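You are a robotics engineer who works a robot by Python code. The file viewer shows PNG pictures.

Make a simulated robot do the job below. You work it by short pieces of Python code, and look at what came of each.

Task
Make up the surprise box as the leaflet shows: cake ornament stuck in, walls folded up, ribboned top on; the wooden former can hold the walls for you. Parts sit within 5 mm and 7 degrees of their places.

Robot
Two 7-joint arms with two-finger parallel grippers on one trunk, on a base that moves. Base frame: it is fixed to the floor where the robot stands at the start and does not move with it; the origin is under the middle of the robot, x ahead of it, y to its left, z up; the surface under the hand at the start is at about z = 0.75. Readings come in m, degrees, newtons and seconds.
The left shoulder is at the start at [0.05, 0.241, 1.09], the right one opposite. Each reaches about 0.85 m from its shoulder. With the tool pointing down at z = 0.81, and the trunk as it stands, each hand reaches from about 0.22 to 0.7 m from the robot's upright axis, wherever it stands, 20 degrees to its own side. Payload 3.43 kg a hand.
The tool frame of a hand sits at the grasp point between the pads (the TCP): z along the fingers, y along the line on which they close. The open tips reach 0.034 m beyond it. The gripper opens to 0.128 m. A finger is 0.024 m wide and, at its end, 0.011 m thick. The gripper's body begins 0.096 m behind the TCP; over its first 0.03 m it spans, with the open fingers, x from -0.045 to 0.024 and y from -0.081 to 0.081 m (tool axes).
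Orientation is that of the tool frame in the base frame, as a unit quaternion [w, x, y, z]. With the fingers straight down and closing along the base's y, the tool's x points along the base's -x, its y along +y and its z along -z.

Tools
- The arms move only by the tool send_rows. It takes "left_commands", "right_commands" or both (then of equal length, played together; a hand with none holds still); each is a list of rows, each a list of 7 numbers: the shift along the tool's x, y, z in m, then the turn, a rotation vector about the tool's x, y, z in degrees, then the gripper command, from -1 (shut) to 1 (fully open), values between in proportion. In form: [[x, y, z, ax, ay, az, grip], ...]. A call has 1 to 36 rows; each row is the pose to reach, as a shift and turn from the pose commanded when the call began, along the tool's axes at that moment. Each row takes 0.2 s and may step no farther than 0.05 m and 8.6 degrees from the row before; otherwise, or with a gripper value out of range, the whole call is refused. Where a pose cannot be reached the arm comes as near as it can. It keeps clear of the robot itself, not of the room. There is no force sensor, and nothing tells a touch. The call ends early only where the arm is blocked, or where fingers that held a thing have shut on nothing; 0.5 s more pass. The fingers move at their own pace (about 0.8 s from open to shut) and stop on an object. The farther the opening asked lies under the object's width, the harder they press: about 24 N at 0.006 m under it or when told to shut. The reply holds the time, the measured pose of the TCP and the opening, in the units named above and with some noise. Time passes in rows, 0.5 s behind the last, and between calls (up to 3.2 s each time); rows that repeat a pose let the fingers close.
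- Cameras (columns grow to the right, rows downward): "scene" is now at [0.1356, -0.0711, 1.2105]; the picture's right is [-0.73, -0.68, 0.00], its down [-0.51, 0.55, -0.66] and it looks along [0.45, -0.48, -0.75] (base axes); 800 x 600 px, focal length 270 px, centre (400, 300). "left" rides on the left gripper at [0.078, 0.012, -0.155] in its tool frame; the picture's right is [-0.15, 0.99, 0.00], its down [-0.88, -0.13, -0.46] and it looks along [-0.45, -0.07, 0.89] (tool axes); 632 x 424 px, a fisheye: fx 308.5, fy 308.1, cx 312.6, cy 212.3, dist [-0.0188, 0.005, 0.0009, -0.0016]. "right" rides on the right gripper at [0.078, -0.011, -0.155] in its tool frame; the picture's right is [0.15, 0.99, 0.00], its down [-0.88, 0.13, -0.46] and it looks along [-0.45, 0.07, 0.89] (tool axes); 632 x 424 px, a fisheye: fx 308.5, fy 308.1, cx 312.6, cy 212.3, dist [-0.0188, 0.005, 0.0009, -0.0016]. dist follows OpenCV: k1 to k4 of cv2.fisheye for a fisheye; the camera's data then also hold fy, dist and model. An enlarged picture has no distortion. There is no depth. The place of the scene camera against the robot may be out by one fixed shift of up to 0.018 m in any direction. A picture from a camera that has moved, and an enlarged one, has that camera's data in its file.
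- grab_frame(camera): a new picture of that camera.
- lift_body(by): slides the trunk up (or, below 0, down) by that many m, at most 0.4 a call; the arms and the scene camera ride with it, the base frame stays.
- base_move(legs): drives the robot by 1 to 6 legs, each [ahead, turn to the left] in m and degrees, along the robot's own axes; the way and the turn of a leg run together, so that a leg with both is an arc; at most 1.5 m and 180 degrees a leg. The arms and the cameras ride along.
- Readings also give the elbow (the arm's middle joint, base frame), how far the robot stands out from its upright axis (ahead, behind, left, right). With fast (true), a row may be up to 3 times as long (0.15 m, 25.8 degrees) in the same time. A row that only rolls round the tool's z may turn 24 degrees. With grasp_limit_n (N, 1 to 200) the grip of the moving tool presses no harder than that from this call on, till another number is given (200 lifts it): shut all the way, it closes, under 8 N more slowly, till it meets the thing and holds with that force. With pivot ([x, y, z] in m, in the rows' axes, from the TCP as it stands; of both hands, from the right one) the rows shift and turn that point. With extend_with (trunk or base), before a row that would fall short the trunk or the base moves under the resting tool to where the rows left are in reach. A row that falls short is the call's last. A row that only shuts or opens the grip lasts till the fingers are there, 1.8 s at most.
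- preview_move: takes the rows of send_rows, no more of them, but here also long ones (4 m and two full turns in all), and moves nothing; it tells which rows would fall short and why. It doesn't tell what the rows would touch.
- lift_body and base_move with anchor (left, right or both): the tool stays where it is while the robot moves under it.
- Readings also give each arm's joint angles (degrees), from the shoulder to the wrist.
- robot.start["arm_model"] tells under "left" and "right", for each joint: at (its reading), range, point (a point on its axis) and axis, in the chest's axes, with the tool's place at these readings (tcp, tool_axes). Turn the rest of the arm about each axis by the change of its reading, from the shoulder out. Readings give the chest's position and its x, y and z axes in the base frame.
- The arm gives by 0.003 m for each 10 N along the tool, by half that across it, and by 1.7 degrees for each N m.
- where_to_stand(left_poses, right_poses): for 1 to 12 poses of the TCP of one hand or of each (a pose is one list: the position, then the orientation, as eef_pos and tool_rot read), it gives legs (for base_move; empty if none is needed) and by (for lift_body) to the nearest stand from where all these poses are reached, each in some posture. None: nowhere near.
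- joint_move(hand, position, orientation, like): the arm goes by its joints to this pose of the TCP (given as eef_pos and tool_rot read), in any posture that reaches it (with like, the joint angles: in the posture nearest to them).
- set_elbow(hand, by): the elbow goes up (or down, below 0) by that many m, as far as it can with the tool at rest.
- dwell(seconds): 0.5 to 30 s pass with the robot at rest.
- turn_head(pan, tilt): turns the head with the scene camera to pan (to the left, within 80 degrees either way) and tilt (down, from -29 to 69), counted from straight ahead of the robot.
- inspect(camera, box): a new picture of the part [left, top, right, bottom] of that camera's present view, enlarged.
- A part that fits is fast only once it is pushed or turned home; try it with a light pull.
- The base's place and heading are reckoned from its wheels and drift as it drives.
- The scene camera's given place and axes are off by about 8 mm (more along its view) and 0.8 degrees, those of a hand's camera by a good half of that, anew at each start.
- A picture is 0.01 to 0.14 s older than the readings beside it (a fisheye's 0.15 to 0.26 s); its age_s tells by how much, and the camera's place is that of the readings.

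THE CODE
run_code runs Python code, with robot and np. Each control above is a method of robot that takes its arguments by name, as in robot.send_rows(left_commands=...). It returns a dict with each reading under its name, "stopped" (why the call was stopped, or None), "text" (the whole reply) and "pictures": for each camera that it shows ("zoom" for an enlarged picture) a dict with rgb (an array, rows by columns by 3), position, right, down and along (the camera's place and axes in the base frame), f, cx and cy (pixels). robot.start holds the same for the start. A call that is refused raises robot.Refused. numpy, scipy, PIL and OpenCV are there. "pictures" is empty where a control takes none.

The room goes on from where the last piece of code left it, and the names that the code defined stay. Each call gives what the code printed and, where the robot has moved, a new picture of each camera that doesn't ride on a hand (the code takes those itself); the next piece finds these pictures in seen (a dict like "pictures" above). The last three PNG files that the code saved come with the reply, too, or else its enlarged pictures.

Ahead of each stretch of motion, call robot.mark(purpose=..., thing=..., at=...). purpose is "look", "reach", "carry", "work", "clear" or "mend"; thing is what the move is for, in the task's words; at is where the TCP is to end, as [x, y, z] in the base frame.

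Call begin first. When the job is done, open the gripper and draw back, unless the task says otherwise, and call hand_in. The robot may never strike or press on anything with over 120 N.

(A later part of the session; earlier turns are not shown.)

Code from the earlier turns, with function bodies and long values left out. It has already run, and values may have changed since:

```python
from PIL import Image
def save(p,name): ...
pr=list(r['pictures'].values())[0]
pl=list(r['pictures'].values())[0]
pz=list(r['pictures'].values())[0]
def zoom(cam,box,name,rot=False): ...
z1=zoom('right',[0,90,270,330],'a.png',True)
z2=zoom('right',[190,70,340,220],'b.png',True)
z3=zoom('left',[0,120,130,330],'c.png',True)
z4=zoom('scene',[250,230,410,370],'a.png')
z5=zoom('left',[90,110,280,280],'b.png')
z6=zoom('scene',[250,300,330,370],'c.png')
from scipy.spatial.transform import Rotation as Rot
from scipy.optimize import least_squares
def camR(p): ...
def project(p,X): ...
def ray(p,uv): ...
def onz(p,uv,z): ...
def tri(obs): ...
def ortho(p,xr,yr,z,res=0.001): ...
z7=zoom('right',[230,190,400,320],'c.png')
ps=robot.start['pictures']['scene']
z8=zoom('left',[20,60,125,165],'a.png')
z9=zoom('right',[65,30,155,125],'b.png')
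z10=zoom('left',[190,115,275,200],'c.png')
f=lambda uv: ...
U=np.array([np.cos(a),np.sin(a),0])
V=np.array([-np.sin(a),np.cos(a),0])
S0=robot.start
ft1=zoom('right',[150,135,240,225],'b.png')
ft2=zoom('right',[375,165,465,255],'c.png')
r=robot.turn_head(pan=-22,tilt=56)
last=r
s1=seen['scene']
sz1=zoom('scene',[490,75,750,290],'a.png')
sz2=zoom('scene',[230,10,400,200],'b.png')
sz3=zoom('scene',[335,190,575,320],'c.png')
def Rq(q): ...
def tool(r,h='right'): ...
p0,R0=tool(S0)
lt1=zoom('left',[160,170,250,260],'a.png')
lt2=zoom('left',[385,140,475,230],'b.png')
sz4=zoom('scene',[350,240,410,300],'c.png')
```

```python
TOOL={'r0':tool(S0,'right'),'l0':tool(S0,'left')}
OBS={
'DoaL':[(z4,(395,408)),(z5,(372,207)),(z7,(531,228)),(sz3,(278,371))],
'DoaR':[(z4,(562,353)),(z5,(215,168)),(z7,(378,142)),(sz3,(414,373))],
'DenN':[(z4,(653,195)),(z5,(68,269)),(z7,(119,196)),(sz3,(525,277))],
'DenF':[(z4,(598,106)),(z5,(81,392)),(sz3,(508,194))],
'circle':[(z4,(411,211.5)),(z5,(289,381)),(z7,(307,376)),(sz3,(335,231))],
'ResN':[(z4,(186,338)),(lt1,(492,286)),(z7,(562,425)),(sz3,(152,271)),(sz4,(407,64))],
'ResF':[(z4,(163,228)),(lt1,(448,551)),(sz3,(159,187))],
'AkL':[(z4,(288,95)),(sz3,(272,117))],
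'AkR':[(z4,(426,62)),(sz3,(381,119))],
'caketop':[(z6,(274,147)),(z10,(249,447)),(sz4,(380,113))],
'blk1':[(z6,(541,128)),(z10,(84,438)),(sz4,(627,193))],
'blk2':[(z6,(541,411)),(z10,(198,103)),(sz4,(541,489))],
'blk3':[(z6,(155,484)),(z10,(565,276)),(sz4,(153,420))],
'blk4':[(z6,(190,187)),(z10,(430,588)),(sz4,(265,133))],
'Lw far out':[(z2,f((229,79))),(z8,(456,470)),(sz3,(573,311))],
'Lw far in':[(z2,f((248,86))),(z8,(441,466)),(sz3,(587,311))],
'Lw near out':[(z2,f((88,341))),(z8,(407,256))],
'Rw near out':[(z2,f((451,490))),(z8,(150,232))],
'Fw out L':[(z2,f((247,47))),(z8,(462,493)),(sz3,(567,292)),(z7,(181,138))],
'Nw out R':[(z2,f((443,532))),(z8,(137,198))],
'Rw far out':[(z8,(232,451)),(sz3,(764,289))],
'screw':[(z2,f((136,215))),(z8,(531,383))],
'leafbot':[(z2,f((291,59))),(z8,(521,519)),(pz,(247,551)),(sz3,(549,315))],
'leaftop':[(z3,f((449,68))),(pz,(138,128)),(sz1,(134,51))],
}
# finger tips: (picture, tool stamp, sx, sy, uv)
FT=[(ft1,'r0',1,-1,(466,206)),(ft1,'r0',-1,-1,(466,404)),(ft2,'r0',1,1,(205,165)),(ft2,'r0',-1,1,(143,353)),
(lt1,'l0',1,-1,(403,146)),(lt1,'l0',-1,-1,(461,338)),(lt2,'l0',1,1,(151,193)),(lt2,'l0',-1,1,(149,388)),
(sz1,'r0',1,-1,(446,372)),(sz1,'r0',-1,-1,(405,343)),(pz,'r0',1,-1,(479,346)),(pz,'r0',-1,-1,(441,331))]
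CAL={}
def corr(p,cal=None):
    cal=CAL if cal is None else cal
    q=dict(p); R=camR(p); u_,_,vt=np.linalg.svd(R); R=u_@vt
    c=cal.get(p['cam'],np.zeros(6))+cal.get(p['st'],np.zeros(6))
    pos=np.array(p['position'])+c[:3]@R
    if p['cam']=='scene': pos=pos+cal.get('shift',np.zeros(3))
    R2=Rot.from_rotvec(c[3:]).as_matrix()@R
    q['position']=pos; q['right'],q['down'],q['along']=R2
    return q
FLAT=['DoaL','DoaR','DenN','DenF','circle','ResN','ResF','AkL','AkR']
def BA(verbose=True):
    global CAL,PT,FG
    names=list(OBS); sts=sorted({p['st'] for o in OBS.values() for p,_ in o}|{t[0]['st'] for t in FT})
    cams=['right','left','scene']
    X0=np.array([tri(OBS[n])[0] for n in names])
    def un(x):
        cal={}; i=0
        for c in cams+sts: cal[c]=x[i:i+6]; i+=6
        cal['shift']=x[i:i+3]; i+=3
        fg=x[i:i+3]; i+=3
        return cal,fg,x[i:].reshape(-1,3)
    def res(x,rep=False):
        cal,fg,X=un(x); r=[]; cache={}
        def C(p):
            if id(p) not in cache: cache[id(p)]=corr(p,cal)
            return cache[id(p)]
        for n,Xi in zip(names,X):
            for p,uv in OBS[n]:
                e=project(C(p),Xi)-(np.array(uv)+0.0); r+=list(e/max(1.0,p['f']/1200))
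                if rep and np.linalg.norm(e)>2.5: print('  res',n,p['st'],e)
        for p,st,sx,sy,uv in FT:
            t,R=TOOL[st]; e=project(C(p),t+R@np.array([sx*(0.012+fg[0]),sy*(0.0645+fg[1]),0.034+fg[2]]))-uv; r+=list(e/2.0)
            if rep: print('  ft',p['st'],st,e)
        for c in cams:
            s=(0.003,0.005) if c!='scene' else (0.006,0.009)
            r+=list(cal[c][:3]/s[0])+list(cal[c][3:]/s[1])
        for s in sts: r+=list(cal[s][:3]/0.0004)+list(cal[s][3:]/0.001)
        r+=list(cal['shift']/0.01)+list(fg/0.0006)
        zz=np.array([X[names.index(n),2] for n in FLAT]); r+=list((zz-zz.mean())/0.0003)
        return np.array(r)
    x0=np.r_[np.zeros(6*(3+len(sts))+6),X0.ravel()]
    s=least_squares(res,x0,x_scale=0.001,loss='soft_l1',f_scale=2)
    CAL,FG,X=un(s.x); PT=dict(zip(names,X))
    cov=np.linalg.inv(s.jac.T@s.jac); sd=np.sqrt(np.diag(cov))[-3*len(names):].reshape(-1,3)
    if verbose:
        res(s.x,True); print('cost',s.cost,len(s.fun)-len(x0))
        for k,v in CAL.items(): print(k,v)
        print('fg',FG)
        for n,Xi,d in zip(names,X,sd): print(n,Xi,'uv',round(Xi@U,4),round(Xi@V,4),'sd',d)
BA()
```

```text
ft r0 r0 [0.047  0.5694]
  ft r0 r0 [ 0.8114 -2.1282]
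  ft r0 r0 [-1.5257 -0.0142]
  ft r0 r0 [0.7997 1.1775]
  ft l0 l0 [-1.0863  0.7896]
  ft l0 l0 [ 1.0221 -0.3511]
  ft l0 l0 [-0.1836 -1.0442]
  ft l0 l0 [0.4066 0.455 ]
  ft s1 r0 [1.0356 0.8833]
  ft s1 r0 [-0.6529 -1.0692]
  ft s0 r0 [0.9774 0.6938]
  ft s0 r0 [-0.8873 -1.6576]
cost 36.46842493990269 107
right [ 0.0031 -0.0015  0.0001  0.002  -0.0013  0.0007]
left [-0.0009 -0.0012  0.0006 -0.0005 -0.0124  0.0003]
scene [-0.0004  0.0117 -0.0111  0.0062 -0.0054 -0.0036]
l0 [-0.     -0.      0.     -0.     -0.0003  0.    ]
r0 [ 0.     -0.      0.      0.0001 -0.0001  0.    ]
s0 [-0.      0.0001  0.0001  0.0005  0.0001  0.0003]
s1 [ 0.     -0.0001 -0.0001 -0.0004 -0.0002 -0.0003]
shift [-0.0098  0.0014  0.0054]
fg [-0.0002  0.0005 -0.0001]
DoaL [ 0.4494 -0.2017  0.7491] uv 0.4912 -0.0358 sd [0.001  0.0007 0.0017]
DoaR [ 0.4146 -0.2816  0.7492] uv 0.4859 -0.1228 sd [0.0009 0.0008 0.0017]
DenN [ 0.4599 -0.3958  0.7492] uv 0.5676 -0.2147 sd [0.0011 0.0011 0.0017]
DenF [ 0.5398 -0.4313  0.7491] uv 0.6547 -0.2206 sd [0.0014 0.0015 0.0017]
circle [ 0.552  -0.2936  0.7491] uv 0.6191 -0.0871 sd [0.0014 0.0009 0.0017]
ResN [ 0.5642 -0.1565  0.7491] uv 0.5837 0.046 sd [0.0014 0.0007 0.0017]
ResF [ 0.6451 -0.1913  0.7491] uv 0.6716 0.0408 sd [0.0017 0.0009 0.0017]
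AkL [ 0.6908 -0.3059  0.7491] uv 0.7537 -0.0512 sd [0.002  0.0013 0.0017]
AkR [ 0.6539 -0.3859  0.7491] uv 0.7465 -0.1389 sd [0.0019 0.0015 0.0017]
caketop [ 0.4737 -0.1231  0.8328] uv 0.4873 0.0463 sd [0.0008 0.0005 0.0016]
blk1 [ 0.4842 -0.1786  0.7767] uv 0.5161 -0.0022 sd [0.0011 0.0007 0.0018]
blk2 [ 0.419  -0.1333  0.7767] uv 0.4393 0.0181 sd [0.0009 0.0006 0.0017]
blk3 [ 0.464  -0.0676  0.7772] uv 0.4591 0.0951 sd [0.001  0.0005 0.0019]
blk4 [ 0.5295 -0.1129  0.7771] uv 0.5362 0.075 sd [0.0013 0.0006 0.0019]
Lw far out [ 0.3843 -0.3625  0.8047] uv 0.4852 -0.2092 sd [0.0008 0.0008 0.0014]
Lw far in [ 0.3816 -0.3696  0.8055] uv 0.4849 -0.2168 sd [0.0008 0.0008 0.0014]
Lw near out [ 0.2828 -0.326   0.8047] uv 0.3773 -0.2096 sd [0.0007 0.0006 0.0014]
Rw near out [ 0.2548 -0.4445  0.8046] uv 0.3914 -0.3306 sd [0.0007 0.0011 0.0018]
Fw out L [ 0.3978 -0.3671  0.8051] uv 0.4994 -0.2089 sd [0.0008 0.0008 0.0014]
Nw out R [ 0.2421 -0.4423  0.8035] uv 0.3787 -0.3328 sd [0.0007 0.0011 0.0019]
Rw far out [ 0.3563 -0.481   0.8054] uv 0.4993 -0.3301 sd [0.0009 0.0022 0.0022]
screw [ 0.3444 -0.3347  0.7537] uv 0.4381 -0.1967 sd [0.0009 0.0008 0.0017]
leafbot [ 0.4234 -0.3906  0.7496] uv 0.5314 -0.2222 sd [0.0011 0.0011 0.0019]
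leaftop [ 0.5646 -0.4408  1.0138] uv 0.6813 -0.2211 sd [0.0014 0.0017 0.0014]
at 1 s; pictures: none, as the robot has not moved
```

```python
def onplane(p,uv,o,n):
    d=ray(p,uv); c=np.array(p['position']); return c+d*((o-c)@n)/(d@n)
tl,Rl=TOOL['l0']; c=corr(sz2)
for uv in [(470,568),(495,560),(494,540),(478,449),(489,445),(474,360),(460,265),(447,178),(449,174),(396,175),(443,124),(432,70),(384,136)]:
    X=onplane(c,uv,tl+Rl@np.array([0.012,0,0]),Rl[:,0]); print(uv,Rl.T@(X-tl))
c=corr(sz4); cc=np.array([0.474,-0.1231])
from PIL import ImageDraw
def circ(c,r,z,n=90):
    t=np.linspace(0,2*np.pi,n); return np.stack([c[0]+r*np.cos(t),c[1]+r*np.sin(t),np.full(n,z)],-1)
def overlay(p,polys,name,col=(0,255,0),raw=False):
    im=Image.fromarray(np.clip(p['rgb']*1.4,0,255).astype(np.uint8)); d=ImageDraw.Draw(im); q=p if raw else corr(p)
    for P in polys: d.line([tuple(x) for x in project(q,np.array(P))],fill=col,width=1)
    im.save(name)
dirc=cc-c['position'][:2]; dirc/=np.linalg.norm(dirc); n=np.r_[dirc,0]
for nm,l,r_,fr,bot in [('bottom',(270,252),(512,252),(391,327),(395,391)),('mid',(299,186),(475,186),(387,244),(390,299)),('top',(322,128),(440,128),(381,168),(385,217))]:
    A=onplane(c,l,np.r_[cc,0],n); B=onplane(c,r_,np.r_[cc,0],n); rad=np.linalg.norm(A-B)/2
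    print(nm,'dia',2*rad,'ztop',onplane(c,fr,np.r_[cc-dirc*rad,0],n)[2],'zbot',onplane(c,bot,np.r_[cc-dirc*rad,0],n)[2],(A+B)/2)
```

```text
(470, 568) [ 0.012  -0.0651  0.0341]
(495, 560) [ 0.012  -0.0753  0.0332]
(494, 540) [ 0.012  -0.0763  0.025 ]
(478, 449) [ 0.012  -0.0765 -0.0095]
(489, 445) [ 0.012  -0.0805 -0.01  ]
(474, 360) [ 0.012  -0.0804 -0.0372]
(460, 265) [ 0.012  -0.081  -0.0629]
(447, 178) [ 0.012  -0.0815 -0.0831]
(449, 174) [ 0.012  -0.0822 -0.0839]
(396, 175) [ 0.012  -0.0678 -0.0852]
(443, 124) [ 0.012  -0.0828 -0.0943]
(432, 70) [ 0.012  -0.0823 -0.1048]
(384, 136) [ 0.012  -0.0667 -0.0934]
bottom dia 0.04877779124428184 ztop 0.7989809428941392 zbot 0.778908602039834 [ 0.474  -0.1231  0.7929]
mid dia 0.03439719144512141 ztop 0.8150252474927926 zbot 0.7988338366865939 [ 0.4739 -0.1234  0.8124]
top dia 0.022456305500109137 ztop 0.8296975240490232 zbot 0.8160223472456685 [ 0.474  -0.1232  0.8286]
at 1 s; pictures: none, as the robot has not moved
```

```python
RD=np.array([[-1,0,0],[0,1,0],[0,0,-1.]])
def Ryaw(d): return Rot.from_euler('z',d,degrees=True).as_matrix()@RD
def g(w): return float(np.clip(w/0.128*2-1,-1,1))
def ease(n):
    t=np.arange(1,n+1)/n; return t*t*(3-2*t)
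def bez(P,s):
    P=[np.array(p,float) for p in P]
    def b(t):
        Q=P
        while len(Q)>1: Q=[(1-t)*a+t*b_ for a,b_ in zip(Q[:-1],Q[1:])]
        return Q[0]
    D=np.array([b(t) for t in np.linspace(0,1,400)]); return along(D,s)
def along(D,s):
    L=np.r_[0,np.cumsum(np.linalg.norm(np.diff(D,axis=0),axis=1))]
    return np.stack([np.interp(s*L[-1],L,D[:,i]) for i in range(3)],-1)
def slerp(Ra,Rb,s):
    v=Rot.from_matrix(Ra.T@Rb).as_rotvec(); return [Ra@Rot.from_rotvec(v*x).as_matrix() for x in s]
def rows(p0,R0,Ps,Rs,gs):
    gs=np.broadcast_to(gs,(len(Ps),))
    out=[list(map(float,np.r_[R0.T@(p-p0),Rot.from_matrix(R0.T@R).as_rotvec(degrees=True),gg])) for p,R,gg in zip(Ps,Rs,gs)]
    A=np.vstack([np.zeros(7),out]); print('rows',len(out),'max step',np.linalg.norm(np.diff(A[:,:3],axis=0),axis=1).max().round(4),np.linalg.norm(np.diff(A[:,3:6],axis=0),axis=1).max().round(2))
    return out
def show(r):
    print('t',r['t'],'stopped',r['stopped'])
    for h in ('right','left'):
        p,R=tool(r,h); print(h,p,'rot',Rot.from_matrix(R@RD.T).as_euler('xyz',degrees=True).round(2),'w',r[h+'_width'],r[h+'_joint angles'],r[h+'_elbow'])
    print('chest',r['chest position'],r['robot x, y, heading'])
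p0,R0=tool(last); l0,L0=tool(last,'left')
pre=np.array([0.474,-0.1232,0.893]); n=14; s=ease(n)
Ps=bez([p0,[0.40,-0.21,1.0],pre+[0,0,0.05],pre],s)
rr=rows(p0,R0,Ps,slerp(R0,Ryaw(-24),s),[g(0.128+(0.064-0.128)*x) for x in s])
sl=np.r_[ease(8),np.ones(n-8)]
lr=rows(l0,L0,bez([l0,[0.43,0.11,1.03]],sl),[L0]*n,1.0)
print(robot.preview_move(left_commands=lr,right_commands=rr)['text'])
def quat(R):
    q=Rot.from_matrix(R).as_quat(); return [float(q[3]),float(q[0]),float(q[1]),float(q[2])]
print(robot.where_to_stand(right_poses=[[0.474,-0.123,0.833]+quat(Ryaw(-24)),[0.552,-0.2936,0.80]+quat(Ryaw(-24)),[0.552,-0.2936,0.9]+quat(Ryaw(-24)),[0.32,-0.404,0.81]+quat(Ryaw(-20)),[0.32,-0.404,0.92]+quat(Ryaw(-20)),[0.233,-0.66,0.79]+quat(Ryaw(-16))])['text'])
```

```text
rows 14 max step 0.035 2.54
rows 14 max step 0.0205 0.0
right hand would fall short: row 11, 12, 13, 14 (row 11: joint 1, 2 at its end (1 is at the shoulder); short by 0.009 m and 1.0 degrees; another posture of the arm reaches the last pose; with extend_with the robot looks for a place from which the rows are in reach)
legs: [[0.075, 0.0]]
by: 0.0
at 1 s; pictures: scene
```

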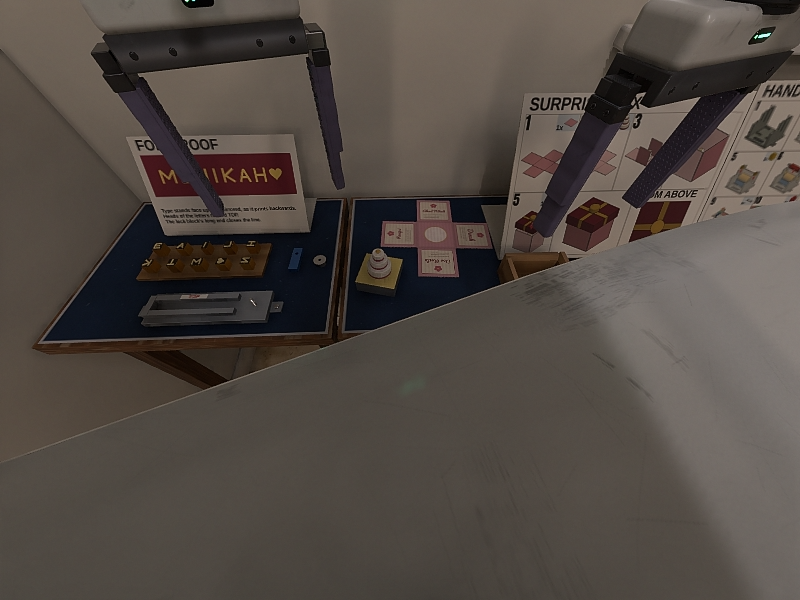

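```python
AM=robot.start['arm_model']
def fk(q,h='right',chest=np.array([-0.0005,-0.0002,1.0892]),pts=False):
    m=AM[h]; R=np.eye(3); t=np.zeros(3); J=[]
    for i in range(7):
        a=np.array(m['axis'][i]); a=a/np.linalg.norm(a); p=np.array(m['point'][i])
        J.append((R@p+t+chest,R@a))
        Ri=Rot.from_rotvec(a*np.radians(q[i]-m['at'][i])).as_matrix()
        t=t+R@(p-Ri@p); R=R@Ri
    TA=np.array(m['tool_axes']).T
    out=(R@np.array(m['tcp'])+t+chest,R@TA)
    return out+(J,) if pts else out
LIM=np.array(AM['right']['range'])
def ik(p,R,q0,h='right',chest=np.array([-0.0005,-0.0002,1.0892]),it=60,center=0.0):
    q=np.array(q0,float)
    for k in range(it):
        P,Q,J=fk(q,h,chest,True); e=np.r_[p-P,0.3*Rot.from_matrix(R@Q.T).as_rotvec()]
        A=np.array([np.r_[np.cross(a,P-o),0.3*a] for o,a in J]).T
        Ap=A.T@np.linalg.inv(A@A.T+1e-5*np.eye(6)); dq=np.degrees(Ap@e)
        if center and k<it-8:
            gr=np.exp(-(q-LIM[:,0])/10)-np.exp(-(LIM[:,1]-q)/10); dq=dq+center*(np.eye(7)-Ap@A)@gr
        m=np.abs(dq).max(); dq=dq*min(1,15/max(m,1e-9)); q=np.clip(q+dq,LIM[:,0],LIM[:,1])
        if not center and np.linalg.norm(e)<1e-5: break
    return q,np.linalg.norm(e)
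print(fk(last['right_joint angles']))
rng=np.random.default_rng(0)
T={'pre':([0.474,-0.123,0.893],-24),'cake':([0.474,-0.123,0.833],-24),'cross':([0.552,-0.2936,0.805],-24),'crossup':([0.552,-0.2936,0.88],-24),'formup':([0.32,-0.404,0.92],-20),'form':([0.32,-0.404,0.81],-20),'lid':([0.233,-0.66,0.79],-16)}
for k,(p,y) in T.items():
    sol=[]
    for i in range(14):
        q,e=ik(np.array(p),Ryaw(y),rng.uniform(LIM[:,0],LIM[:,1]),center=15,it=70)
        if e<5e-4 and all(np.abs(q-s_).max()>25 for s_ in sol): sol.append(q)
    print(k,robot.where_to_stand(right_poses=[p+quat(Ryaw(y))])['text'].replace('\n',' '))
    for q in sol: print('   ',q.round(0),'margin',np.minimum(q-LIM[:,0],LIM[:,1]-q).min().round(0),'elbow',fk(q,pts=True)[2][3][0])
```

```text
(array([ 0.2849, -0.3359,  1.0262]), array([[-1.    ,  0.0023, -0.0003],
       [ 0.0023,  1.    ,  0.0005],
       [ 0.0003,  0.0005, -1.    ]]))
pre legs: [] by: 0.0
    [100.  31. -96.  95. -82.  88. -92.] margin 27.0 elbow [ 0.3225 -0.3826  1.1343]
cake legs: [] by: 0.0
    [ 106.   27. -116.   95.  -76.   71.  -94.] margin 31.0 elbow [ 0.3244 -0.3672  1.1606]
cross legs: [[0.075, 0.0]] by: 0.0
    [109. -23. 132.  75.  62.  63. 165.] margin 0.0 elbow [ 0.3305 -0.1358  1.1694]
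    [ 110.  -22.  135.   75. -121.  -62.  -14.] margin 1.0 elbow [ 0.3306 -0.1403  1.1748]
    [  97.   41. -112.   75.  100.  -75.   56.] margin 35.0 elbow [ 0.2945 -0.4307  1.1139]
crossup legs: [[0.075, 0.0]] by: 0.0
    [ 106.   41. -111.   76.  104.  -83.   55.] margin 32.0 elbow [ 0.2873 -0.4324  1.1481]
    [-62. 145.  46.  76. 120. -72.  51.] margin 2.0 elbow [ 0.287  -0.4077  1.2007]
    [  81.   42.  -70.   76. -100.  102. -124.] margin 13.0 elbow [ 0.2921 -0.4328  1.0573]
    [ 106.   41. -112.   76.  -75.   82. -125.] margin 33.0 elbow [ 0.2872 -0.4318  1.1503]
    [ 88.  43. -82.  76.  87. -96.  57.] margin 19.0 elbow [ 0.29   -0.4379  1.0855]
formup legs: [] by: 0.0
    [ 147.  -14.  133.  124. -136.  -50.  -51.] margin 9.0 elbow [ 0.2277 -0.182   1.3367]
    [  -8.   88.   23.  124.  -83.  103. -126.] margin 12.0 elbow [ 0.0676 -0.5514  1.0858]
    [  8. 114.  -9. 124. 110. -77.  48.] margin 20.0 elbow [ 0.0514 -0.5252  1.2153]
    [ -26.   89.   40.  124.   97. -102.   54.] margin 13.0 elbow [ 0.0666 -0.5515  1.0895]
    [  90.   91.  -76.  124.  -82.  101. -126.] margin 14.0 elbow [ 0.0655 -0.5515  1.0941]
    [ 120.   91. -107.  124.   98. -102.   54.] margin 13.0 elbow [ 0.0659 -0.5515  1.0924]
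form legs: [] by: 0.0
    [-23.  84.  17. 125.  82. -88.  53.] margin 19.0 elbow [ 0.0578 -0.5504  1.0592]
    [-13. 115. -11. 125.  98. -56.  53.] margin 19.0 elbow [ 0.0982 -0.5233  1.2101]
    [  61.   92.  -70.  125.  -95.   82. -126.] margin 19.0 elbow [ 0.0619 -0.5517  1.0901]
    [ 101.   92. -109.  125.  -95.   83. -126.] margin 19.0 elbow [ 0.061  -0.5517  1.0847]
    [ -24.   85.   18.  125.  -97.   88. -127.] margin 19.0 elbow [ 0.058  -0.5507  1.0618]
lid legs: [] by: 0.0
    [82. 22. 97. 90. 97. 86. 84.] margin 29.0 elbow [ 0.327  -0.3752  1.0494]
    [ 23. 113. -63.  90. 117. -55. -10.] margin 34.0 elbow [ 0.0161 -0.5329  1.191 ]
    [ 89.  23. 101.  89. -89. -80. -97.] margin 35.0 elbow [ 0.3276 -0.3794  1.0789]
    [-27. 131. -53.  90.  -5.  37. 133.] margin 16.0 elbow [ 0.1462 -0.4856  1.2551]
    [ 15. 115. -60.  90. -58.  51. 167.] margin 5.0 elbow [ 0.0297 -0.529   1.2048]
    [ -29.   57.   53.   90. -120.  107.  168.] margin 4.0 elbow [-0.016  -0.5103  0.9482]
at 1 s; pictures: scene
```

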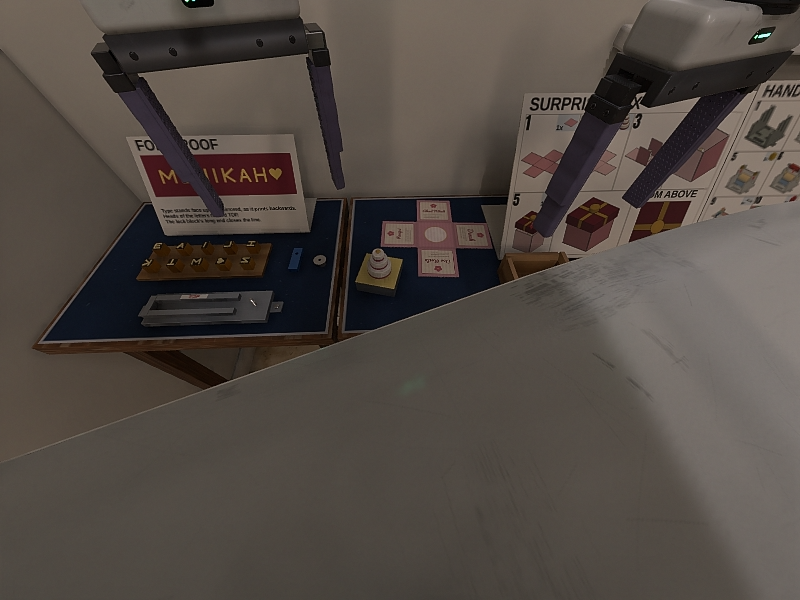

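```python
q0=np.array(last['right_joint angles']); q1,e=ik(pre,Ryaw(-24),[100,31,-96,95,-82,88,-92]); print(q1,e)
for t in np.linspace(0,1,11):
    P,Q,J=fk(q0+(q1-q0)*t,pts=True); print(round(t,1),P,Rot.from_matrix(Q@RD.T).as_euler('xyz',degrees=True).round(0),J[3][0])
lr=rows(l0,L0,bez([l0,[0.43,0.11,1.03]],ease(5)),[L0]*5,1.0)
print(robot.preview_move(left_commands=lr)['text'])
# alternative: by rows on a lower path
for mid in ([0.33,-0.29,0.90],[0.30,-0.33,0.88],[0.38,-0.22,0.93]):
    s=ease(14); Ps=bez([p0,mid,pre],s)
    rr=rows(p0,R0,Ps,slerp(R0,Ryaw(-24),s),1.0)
    l2=rows(l0,L0,bez([l0,[0.43,0.11,1.03]],np.r_[ease(8),np.ones(6)]),[L0]*14,1.0)
    print(robot.preview_move(left_commands=l2,right_commands=rr)['text'])
```

```text
[ 99.8925  30.7517 -96.034   94.7994 -81.6195  88.3704 -92.5203] 3.2395650577172434e-09
0.0 [ 0.2849 -0.3359  1.0262] [ 0.  0. -0.] [ 0.071  -0.5344  1.1899]
0.1 [ 0.2995 -0.3477  1.0107] [  9.   0. -10.] [ 0.0605 -0.546   1.149 ]
0.2 [ 0.3175 -0.3472  0.9904] [ 16.   3. -18.] [ 0.0646 -0.5511  1.1072]
0.3 [ 0.3392 -0.3329  0.9687] [ 22.   7. -22.] [ 0.0827 -0.5496  1.0692]
0.4 [ 0.3629 -0.3053  0.9489] [ 26.  12. -23.] [ 0.1129 -0.5414  1.0397]
0.5 [ 0.3859 -0.2673  0.9328] [ 28.  16. -23.] [ 0.1517 -0.5269  1.0219]
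0.6 [ 0.4055 -0.2238  0.9204] [ 26.  18. -22.] [ 0.1948 -0.5065  1.0181]
0.7 [ 0.4212 -0.1813  0.9104] [ 22.  18. -21.] [ 0.2377 -0.4811  1.029 ]
0.8 [ 0.4348 -0.1468  0.9014] [ 16.  15. -21.] [ 0.2757 -0.4514  1.0538]
0.9 [ 0.4508 -0.1261  0.8942] [  8.   9. -22.] [ 0.3049 -0.4183  1.0901]
1.0 [ 0.474  -0.1232  0.893 ] [  0.   0. -24.] [ 0.3224 -0.3827  1.1348]
rows 5 max step 0.0331 0.0
every row is in reach
rows 14 max step 0.0352 2.54
rows 14 max step 0.0205 0.0
right hand would fall short: row 12, 13, 14 (row 12: joint 1, 2 at its end (1 is at the shoulder); short by 0.011 m and 1.0 degrees; another posture of the arm reaches the last pose; with extend_with the robot looks for a place from which the rows are in reach)
rows 14 max step 0.0372 2.54
rows 14 max step 0.0205 0.0
right hand would fall short: row 12, 13, 14 (row 12: joint 1, 2 at its end (1 is at the shoulder); short by 0.01 m and 1.0 degrees; another posture of the arm reaches the last pose; with extend_with the robot looks for a place from which the rows are in reach)
rows 14 max step 0.0336 2.54
rows 14 max step 0.0205 0.0
right hand would fall short: row 12, 13, 14 (row 12: joint 1, 2 at its end (1 is at the shoulder); short by 0.011 m and 1.0 degrees; another posture of the arm reaches the last pose; with extend_with the robot looks for a place from which the rows are in reach)
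at 1 s; pictures: scene
```

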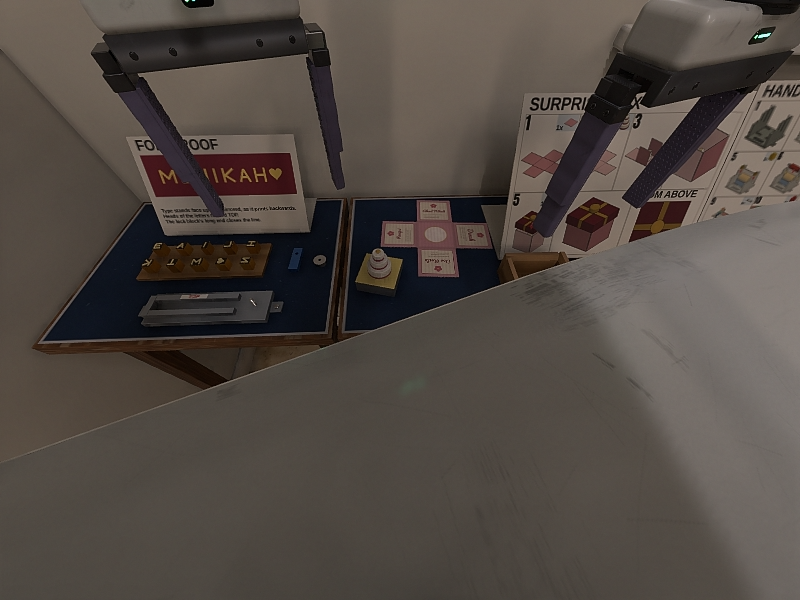

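```python
robot.mark(purpose='clear',thing='left hand, out of the way to the cake ornament',at=[0.43,0.11,1.03])
r=robot.send_rows(left_commands=lr); show(r); last=r
pre=np.array([0.474,-0.1232,0.905])
robot.mark(purpose='reach',thing='cake ornament',at=[0.474,-0.1232,0.8335])
r=robot.joint_move(hand='right',position=list(map(float,pre)),orientation=quat(Ryaw(-24)),like=list(map(float,q1))); show(r); last=r
def Z(cam,box,name,st):
    p=zoom(cam,box,name); p['cam']=cam; p['st']=st; return p
def G(cam,name,st):
    p=robot.grab_frame(camera=cam)['pictures'][cam]; save(p,name); p['cam']=cam; p['st']=st; return p
TOOL['r1']=tool(last)
g1=G('right','a.png','r1'); gl1=G('left','b.png','l1')
```

```text
t 2.6 stopped None
right [ 0.2845 -0.3356  1.0269] rot [ 0.    0.   -0.11] w 0.128 [-2.6, 107.2, 33.2, 127.1, -57.4, 102.0, -133.8] [0.0711, -0.5341, 1.1892]
left [0.4281 0.1102 1.0296] rot [-0.11 -0.11 -0.11] w 0.1281 [111.7, 29.7, -85.7, 96.3, 110.8, -102.3, 69.6] [0.312, 0.3715, 1.194]
chest [-0.0002, 0.0002, 1.089] [-0.004, 0.0007, 0.0]
t 6.8 stopped None
right [ 0.4743 -0.1218  0.9044] rot [ -0.11  -0.02 -23.77] w 0.128 [99.9, 30.8, -93.8, 94.5, -81.5, 90.7, -92.7] [0.3235, -0.3835, 1.1346]
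left [0.4287 0.1124 1.0274] rot [ 0.   -0.11  0.  ] w 0.1281 [111.5, 29.6, -85.5, 96.1, 110.7, -102.6, 69.6] [0.3085, 0.3762, 1.1935]
chest [-0.0002, 0.0001, 1.0888] [-0.004, 0.0007, 0.0]
at 7 s; pictures: scene, a.png, b.png
```

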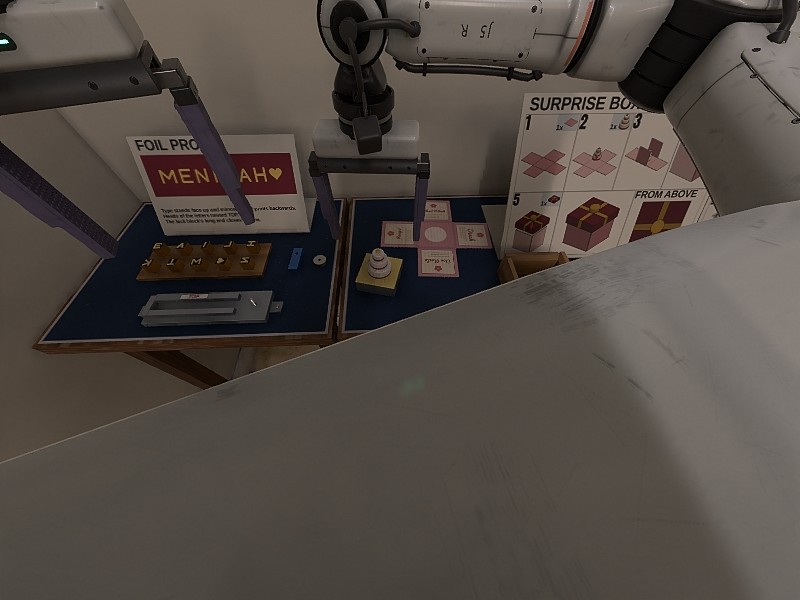

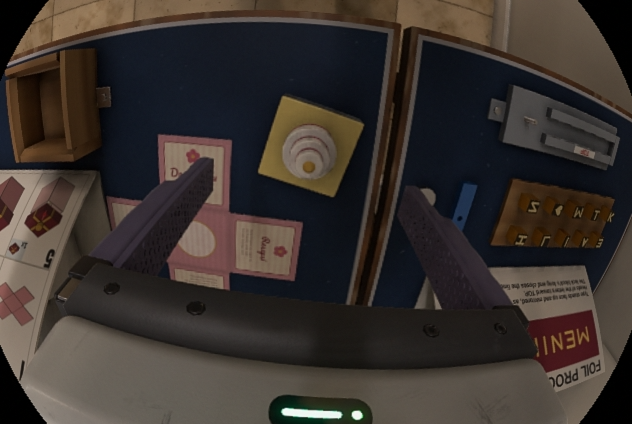

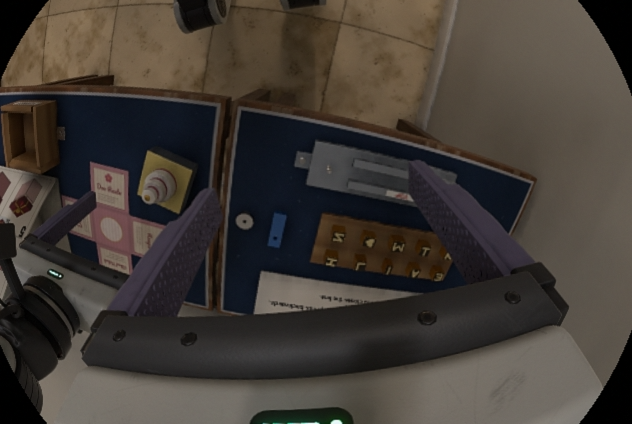

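```python
a1=Z('right',[250,85,370,205],'a.png','r1')
a2=Z('right',[100,110,310,300],'b.png','r1')
a3=Z('right',[0,40,125,180],'c.png','r1')
for p in (a1,a2,a3):
    print({n:project(corr(p),X).round(1).tolist() for n,X in PT.items() if (np.abs(project(corr(p),X)-316)<316).all()})
t,R=TOOL['r1']; print(R.T@(a1['position']-t), camR(a1)@R)
```

```text
{'caketop': [307.4, 458.8], 'blk1': [59.0, 482.6], 'blk2': [173.6, 83.8], 'blk3': [586.5, 234.5], 'blk4': [431.4, 603.5]}
{'DoaL': [437.8, 166.4], 'DoaR': [228.9, 136.8], 'DenN': [59.2, 297.5], 'DenF': [94.6, 449.2], 'circle': [346.7, 409.7], 'ResN': [614.1, 367.9], 'ResF': [593.9, 507.3], 'AkL': [431.0, 605.5], 'AkR': [278.8, 587.4], 'caketop': [627.0, 238.0], 'blk1': [506.1, 249.6], 'blk2': [561.9, 55.5], 'leafbot': [18.2, 222.2]}
{'DoaL': [583.8, 595.4], 'DoaR': [494.1, 582.7], 'blk1': [613.2, 631.2], 'Lw far out': [350.9, 587.2], 'Lw far in': [340.1, 586.4], 'Lw near out': [286.7, 420.4], 'Rw near out': [106.0, 428.5], 'Fw out L': [357.3, 604.6], 'Nw out R': [90.3, 404.1], 'Rw far out': [203.3, 592.5], 'screw': [397.3, 522.2], 'leafbot': [403.6, 619.4]}
[ 0.0773 -0.0123 -0.1559] [[ 0.1462  0.9893  0.0008]
 [-0.8805  0.1305 -0.4557]
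 [-0.4508  0.0659  0.8902]]
at 7 s; pictures: a.png, b.png, c.png
```

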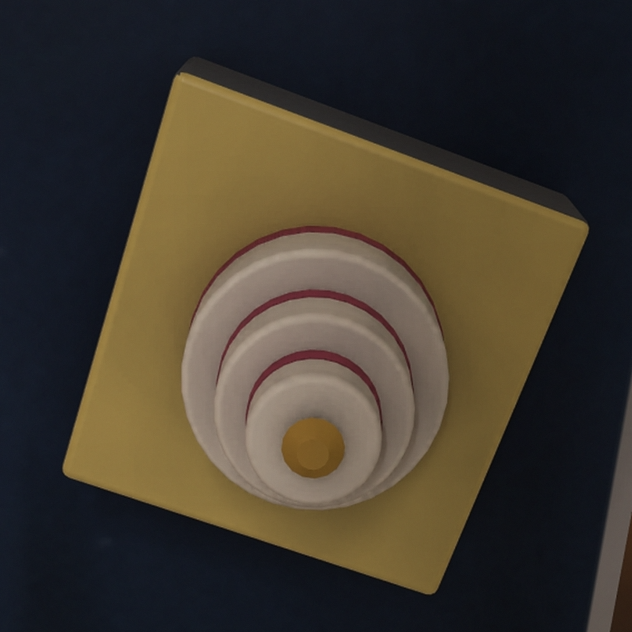

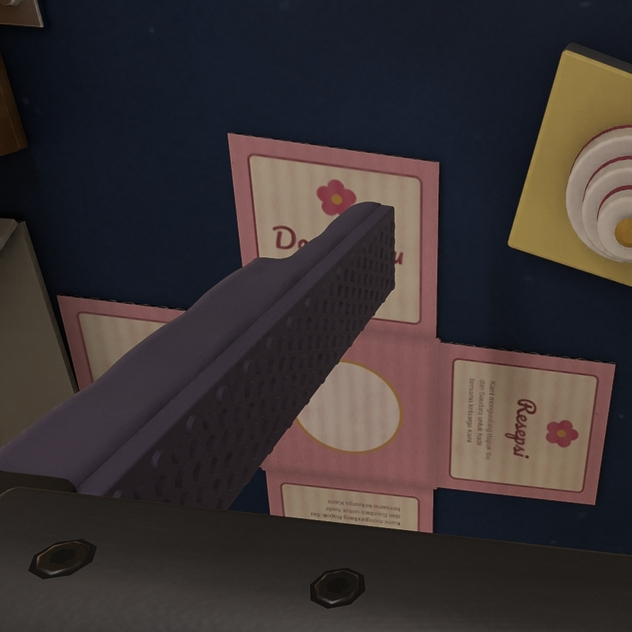

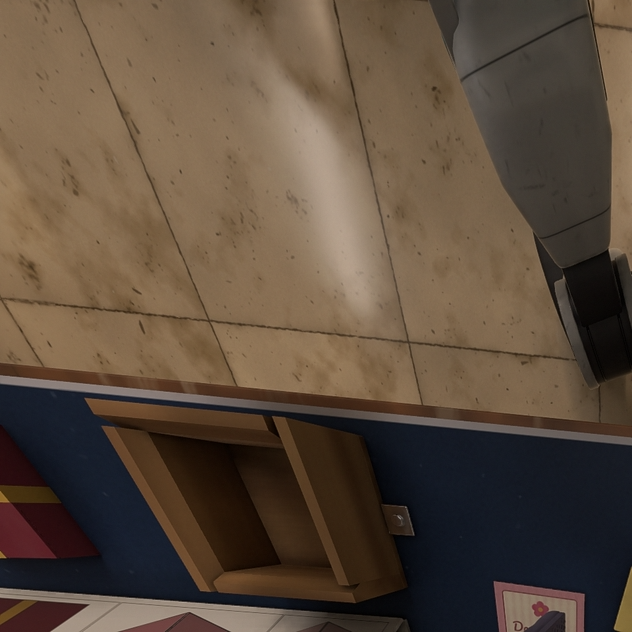

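```python
lf=Z('scene',[495,85,715,265],'a.png','s2')
sf=Z('scene',[305,190,455,300],'b.png','s2')
print(sf['position'],sf['along'])
t,R=TOOL['r1']
for sy in (1,-1):
    for sx in (1,-1): print(sy,sx,project(corr(sf),t+R@np.array([sx*0.0118,sy*0.065,0.034])))
print({n:project(corr(sf),X).round(1).tolist() for n,X in PT.items() if (np.abs(project(corr(sf),X)-[400,300])<[400,300]).all()})
```

```text
[ 0.1506 -0.0324  1.1979] [ 0.5178 -0.2083 -0.8298]
1 1 [177.2552 272.3442]
1 -1 [187.9507 222.6054]
-1 1 [573.895  279.9671]
-1 -1 [573.9379 229.8343]
{'DoaL': [606.2, 463.9], 'circle': [697.0, 240.2], 'ResN': [404.0, 304.4], 'ResF': [414.8, 169.8], 'AkL': [596.3, 56.5], 'AkR': [771.0, 61.6], 'caketop': [389.4, 330.7], 'blk1': [521.3, 374.0], 'blk2': [475.6, 531.5], 'blk3': [268.1, 494.2], 'blk4': [328.0, 341.3]}
at 7 s; pictures: a.png, b.png
```

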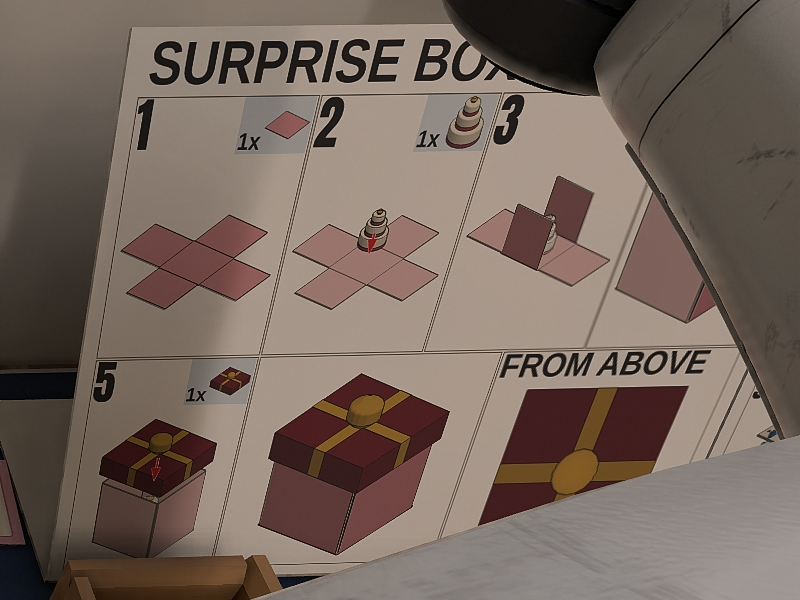

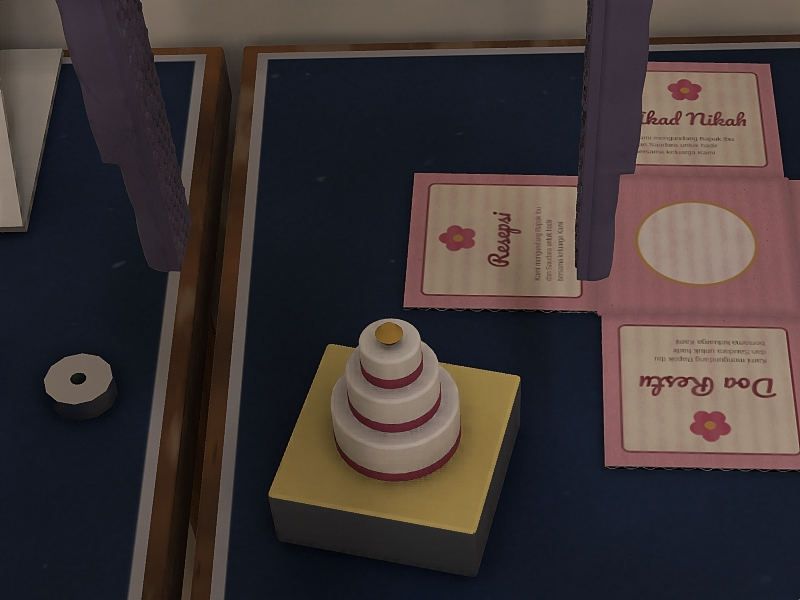

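```python
add={'caketop':[(a1,(313,447)),(sf,(389,333))],'blk1':[(a1,(62,473)),(sf,(521,376))],'blk2':[(a1,(177,72)),(sf,(476,533))],'blk3':[(a1,(590,224)),(sf,(268,496))],'blk4':[(a1,(436,596)),(sf,(328,343))],
'DoaL':[(a2,(439,163)),(sf,(605,465))],'DoaR':[(a2,(227,133))],'DenN':[(a2,(56,295))],'ResN':[(a2,(616,364)),(sf,(403,306))],'ResF':[(a2,(595,505)),(sf,(414,172))],'circle':[(sf,(696.5,242.5))],'AkR':[(sf,(771,64))],
'Lw far out':[(a3,(349,586))],'Lw far in':[(a3,(338,585))],'Lw near out':[(a3,(283,418))],'Rw near out':[(a3,(102,426))],'Fw out L':[(a3,(356,603))],'Nw out R':[(a3,(84,398))],'Rw far out':[(a3,(199,591))],'screw':[(a3,(396,520))],'leafbot':[(a2,(16,219))]}
for k,v in add.items(): OBS[k]+=v
FT+=[(sf,'r1',1,1,(180,270)),(sf,'r1',1,-1,(577,279))]
CT={'right':camR(pr)@TOOL['r0'][1],'left':camR(pl)@TOOL['l0'][1]}
def orth(R):
    u_,_,vt=np.linalg.svd(R); return u_@vt
CT['right']=orth(CT['right']+camR(a1)@TOOL['r1'][1]); CT['left']=orth(CT['left'])
CAMP={'r0':pr,'r1':a1,'l0':pl}
def refresh():
    global OFF,TE
    OFF={}; TE={}
    for h in ('right','left'):
        ss=[s for s in CAMP if s[0]==h[0]]
        Rs={s:orth(camR(CAMP[s]).T@CT[h]) for s in ss}
        OFF[h]=np.mean([Rs[s].T@(CAMP[s]['position']-TOOL[s][0]) for s in ss],0)
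        for s in ss: TE[s]=((TOOL[s][0]+CAMP[s]['position']-Rs[s]@OFF[h])/2,Rs[s])
refresh()
def tpose(st,cal=None):
    cal=CAL if cal is None else cal; c=cal.get(st,np.zeros(6)); t,R=TE[st]
    return t+c[:3],Rot.from_rotvec(c[3:]).as_matrix()@R
def corr(p,cal=None):
    cal=CAL if cal is None else cal; q=dict(p)
    if p['cam']=='scene':
        R=orth(camR(p)); c=cal.get('scene',np.zeros(6))+cal.get(p['st'],np.zeros(6)); pos=np.array(p['position'])+c[:3]@R+cal.get('shift',np.zeros(3))
    else:
        t,Rt=tpose(p['st'],cal); R=CT[p['cam']]@Rt.T; c=cal.get(p['cam'],np.zeros(6)); pos=t+Rt@OFF[p['cam']]+c[:3]@R
    q['position']=pos; q['right'],q['down'],q['along']=Rot.from_rotvec(c[3:]).as_matrix()@R
    return q
def BA(verbose=True):
    global CAL,PT,FG
    refresh()
    names=list(OBS); sts=sorted({p['st'] for o in OBS.values() for p,_ in o}|{t[0]['st'] for t in FT}|{t[1] for t in FT})
    cams=['right','left','scene']
    X0=np.array([tri([(corr(p),uv) for p,uv in OBS[n]])[0] for n in names])
    def un(x):
        cal={}; i=0
        for c in cams+sts: cal[c]=x[i:i+6]; i+=6
        cal['shift']=x[i:i+3]; i+=3
        fg=x[i:i+3]; i+=3
        return cal,fg,x[i:].reshape(-1,3)
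    grp={}
    for i,n in enumerate(names):
        for p,uv in OBS[n]: grp.setdefault(id(p),[p,[],[]]); grp[id(p)][1].append(i); grp[id(p)][2].append(uv)
    def res(x,rep=False):
        cal,fg,X=un(x); r=[]; cache={}
        def C(p):
            if id(p) not in cache: cache[id(p)]=corr(p,cal)
            return cache[id(p)]
        for p,ii,uv in grp.values():
            e=project(C(p),X[ii])-np.array(uv); r+=list(e.ravel()/max(0.8,p['f']/1300))
            if rep:
                for i,ee in zip(ii,e):
                    if np.linalg.norm(ee)>2.5: print('  res',names[i],p['st'],ee)
        for p,st,sx,sy,uv in FT:
            t,R=tpose(st,cal); e=project(C(p),t+R@np.array([sx*(0.012+fg[0]),sy*(0.0645+fg[1]),0.034+fg[2]]))-uv; r+=list(e/2.0)
            if rep and np.linalg.norm(e)>2: print('  ft',p['st'],st,e)
        for c in cams:
            s=(0.003,0.005) if c!='scene' else (0.006,0.009)
            r+=list(cal[c][:3]/s[0])+list(cal[c][3:]/s[1])
        for s in sts: r+=list(cal[s][:3]/0.0006)+list(cal[s][3:]/0.0012)
        r+=list(cal['shift']/0.01)+list(fg/0.0006)
        zz=np.array([X[names.index(n),2] for n in FLAT]); r+=list((zz-zz.mean())/0.0003)
        return np.array(r)
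    x0=np.r_[np.concatenate([CAL.get(c,np.zeros(6)) for c in cams+sts]),CAL['shift'],FG,X0.ravel()]
    s=least_squares(res,x0,x_scale=0.001,loss='soft_l1',f_scale=2,max_nfev=25)
    CAL,FG,X=un(s.x); PT=dict(zip(names,X))
    cov=np.linalg.inv(s.jac.T@s.jac); sd=np.sqrt(np.diag(cov))[-3*len(names):].reshape(-1,3)
    if verbose:
        res(s.x,True); print('cost',s.cost,len(s.fun)-len(x0))
        for k,v in CAL.items(): print(k,v)
        print('fg',FG)
        for n,Xi,d in zip(names,X,sd): print(n,Xi,'uv',round(Xi@U,4),round(Xi@V,4),'sd',d)
BA()
print(tpose('r1'),TOOL['r1'][0])
cc=PT['caketop']; zb=np.mean([PT['blk%d'%i][2] for i in (1,2,3,4)]); print(zb)
cake=lambda c,z:[circ(c,0.0245,z+0.0005),circ(c,0.0245,z+0.0205),circ(c,0.0172,z+0.021),circ(c,0.0172,z+0.037),circ(c,0.0112,z+0.038),circ(c,0.0112,z+0.0515)]
overlay(a1,cake(cc,zb),'a.png'); overlay(sz4,cake(cc,zb),'b.png')
```

```text
ft s0 r0 [-0.5321 -2.0696]
cost 58.49980712460794 169
right [ 0.0023 -0.001   0.0007  0.0007 -0.0049 -0.0003]
left [-0.0011 -0.0008  0.0006 -0.0026 -0.0133  0.0007]
scene [-0.0006  0.0114 -0.0109  0.0072 -0.0051 -0.0026]
l0 [-0.0002  0.0002 -0.0002  0.0005  0.0001  0.0001]
r0 [-0.      0.0003  0.     -0.0002 -0.0001  0.0007]
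r1 [ 0.0003 -0.0006  0.0001  0.0004 -0.0001 -0.0006]
s0 [-0.0001  0.0002  0.0002  0.0008  0.0002  0.0004]
s1 [ 0.0001 -0.     -0.0002 -0.0001 -0.     -0.0005]
s2 [-0.     -0.0001 -0.0001 -0.0006 -0.0002  0.    ]
shift [-0.0101  0.0016  0.0056]
fg [-0.0002  0.0005 -0.0001]
DoaL [ 0.4488 -0.2006  0.7496] uv 0.4903 -0.035 sd [0.0007 0.0006 0.0012]
DoaR [ 0.4139 -0.2806  0.7498] uv 0.485 -0.1221 sd [0.0007 0.0007 0.0012]
DenN [ 0.459  -0.3944  0.7499] uv 0.5663 -0.2136 sd [0.0007 0.0009 0.0012]
DenF [ 0.5388 -0.4295  0.7497] uv 0.6532 -0.2193 sd [0.001  0.0012 0.0013]
circle [ 0.5509 -0.2923  0.7496] uv 0.6176 -0.0862 sd [0.0009 0.0008 0.0013]
ResN [ 0.563  -0.1553  0.7496] uv 0.5822 0.0466 sd [0.0009 0.0006 0.0013]
ResF [ 0.6436 -0.19    0.7496] uv 0.6698 0.0415 sd [0.0011 0.0007 0.0013]
AkL [ 0.689  -0.3042  0.7497] uv 0.7515 -0.0502 sd [0.0015 0.0011 0.0013]
AkR [ 0.6523 -0.3841  0.7497] uv 0.7444 -0.1378 sd [0.0013 0.0012 0.0013]
caketop [ 0.4729 -0.1223  0.8332] uv 0.4862 0.0468 sd [0.0006 0.0005 0.0011]
blk1 [ 0.4831 -0.1775  0.7773] uv 0.5147 -0.0016 sd [0.0007 0.0006 0.0013]
blk2 [ 0.4182 -0.1325  0.7773] uv 0.4383 0.0185 sd [0.0006 0.0005 0.0012]
blk3 [ 0.4632 -0.067   0.7774] uv 0.4582 0.0954 sd [0.0007 0.0006 0.0012]
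blk4 [ 0.5287 -0.112   0.7774] uv 0.5351 0.0756 sd [0.0008 0.0006 0.0014]
Lw far out [ 0.384  -0.3616  0.805 ] uv 0.4845 -0.2084 sd [0.0006 0.0007 0.0011]
Lw far in [ 0.3811 -0.3686  0.8058] uv 0.4842 -0.216 sd [0.0006 0.0007 0.0011]
Lw near out [ 0.2827 -0.3253  0.8053] uv 0.3769 -0.209 sd [0.0007 0.0007 0.0011]
Rw near out [ 0.2548 -0.4438  0.8046] uv 0.3912 -0.3299 sd [0.0007 0.0009 0.0012]
Fw out L [ 0.3974 -0.3661  0.8053] uv 0.4986 -0.2081 sd [0.0007 0.0007 0.0011]
Nw out R [ 0.2418 -0.4411  0.8041] uv 0.3781 -0.3318 sd [0.0008 0.0009 0.0012]
Rw far out [ 0.3559 -0.4793  0.8061] uv 0.4984 -0.3287 sd [0.0007 0.0015 0.0015]
screw [ 0.344  -0.3337  0.7543] uv 0.4373 -0.1959 sd [0.0007 0.0007 0.0012]
leafbot [ 0.4228 -0.3893  0.7499] uv 0.5305 -0.2213 sd [0.0007 0.0009 0.0013]
leaftop [ 0.5643 -0.4395  1.0134] uv 0.6806 -0.22 sd [0.0013 0.0016 0.0012]
(array([ 0.4743, -0.1223,  0.9047]), array([[-0.9149,  0.4037, -0.0002],
       [ 0.4037,  0.9149, -0.0017],
       [-0.0005, -0.0016, -1.    ]])) [ 0.4743 -0.1218  0.9044]
0.7773371195531472
at 7 s; pictures: a.png, b.png
```

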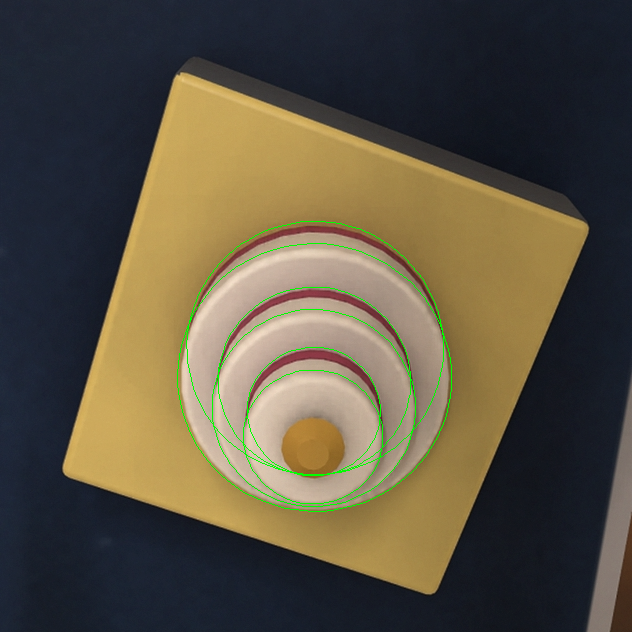

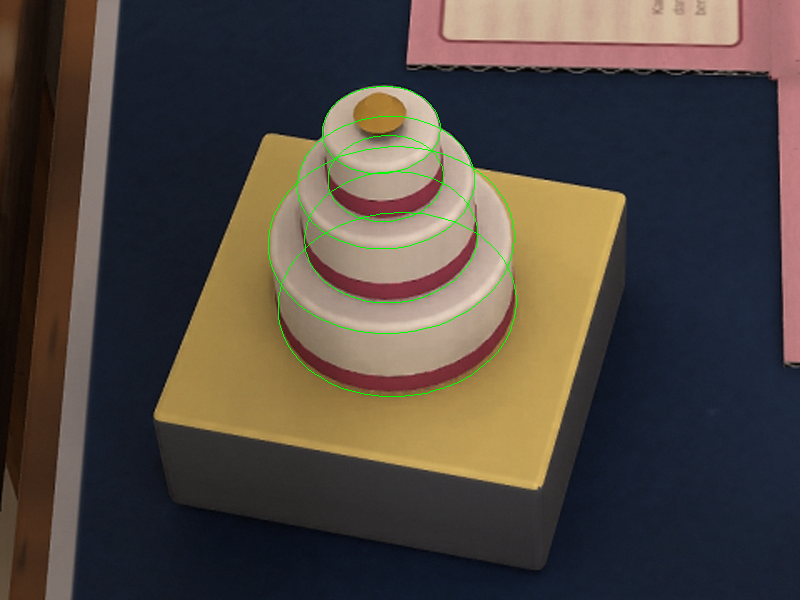

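```python
CMD=[np.array([0.4741,-0.1227,0.9048]),Ryaw(-24)]
def go(Ps,Rs,gs,preview=False,**kw):
    global CMD,last
    if not isinstance(Rs,list): Rs=[Rs]*len(Ps)
    rr=rows(CMD[0],CMD[1],Ps,Rs,gs)
    pv=robot.preview_move(right_commands=rr)['text']; print(pv)
    if preview or 'every row is in reach' not in pv: return None
    r=robot.send_rows(right_commands=rr,**kw); last=r; show(r)
    CMD=[np.array(Ps[-1],float),Rs[-1]]; print('cmd',CMD[0],'err',tool(r)[0]-CMD[0])
    return r
def stamp(st):
    h={'r':'right','l':'left'}[st[0]]
    p=robot.grab_frame(camera=h)['pictures'][h]; p['cam']=h; p['st']=st
    TOOL[st]=tool(last,h); CAMP[st]=p
    R=orth(camR(p).T@CT[h]); TE[st]=((TOOL[st][0]+p['position']-R@OFF[h])/2,R); print(st,TE[st][0],Rot.from_matrix(R@RD.T).as_euler('xyz',degrees=True).round(2))
    return p
gp=np.array([0.4729,-0.1223,0.8347])
robot.mark(purpose='reach',thing='cake ornament',at=gp.tolist())
s=ease(6); Ps=list(bez([CMD[0],gp],s))+[gp]
r=go(Ps,Ryaw(-24),[g(w) for w in (0.105,0.085,0.068,0.056,0.05,0.05)]+[-1])
g2=stamp('r2'); b1=Z('right',[230,130,390,290],'a.png','r2'); b2=Z('scene',[335,220,435,300],'b.png','s3')
```

```text
rows 7 max step 0.0169 0.0
every row is in reach
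t 9.4 stopped None
right [ 0.4723 -0.1228  0.8339] rot [ -0.22  -0.05 -23.77] w 0.0322 [93.1, 30.7, -97.3, 95.6, -88.0, 84.2, -91.6] [0.3269, -0.3832, 1.0989]
left [0.4287 0.1123 1.0278] rot [ 0.   -0.11  0.  ] w 0.1281 [111.5, 29.6, -85.5, 96.1, 110.7, -102.6, 69.6] [0.3057, 0.3779, 1.1946]
chest [-0.0002, 0.0001, 1.0889] [-0.004, 0.0007, 0.0]
cmd [ 0.4729 -0.1223  0.8347] err [-0.0006 -0.0005 -0.0008]
r2 [ 0.4726 -0.1217  0.8342] [ -0.06  -0.07 -23.77]
at 9 s; pictures: scene, a.png, b.png
```

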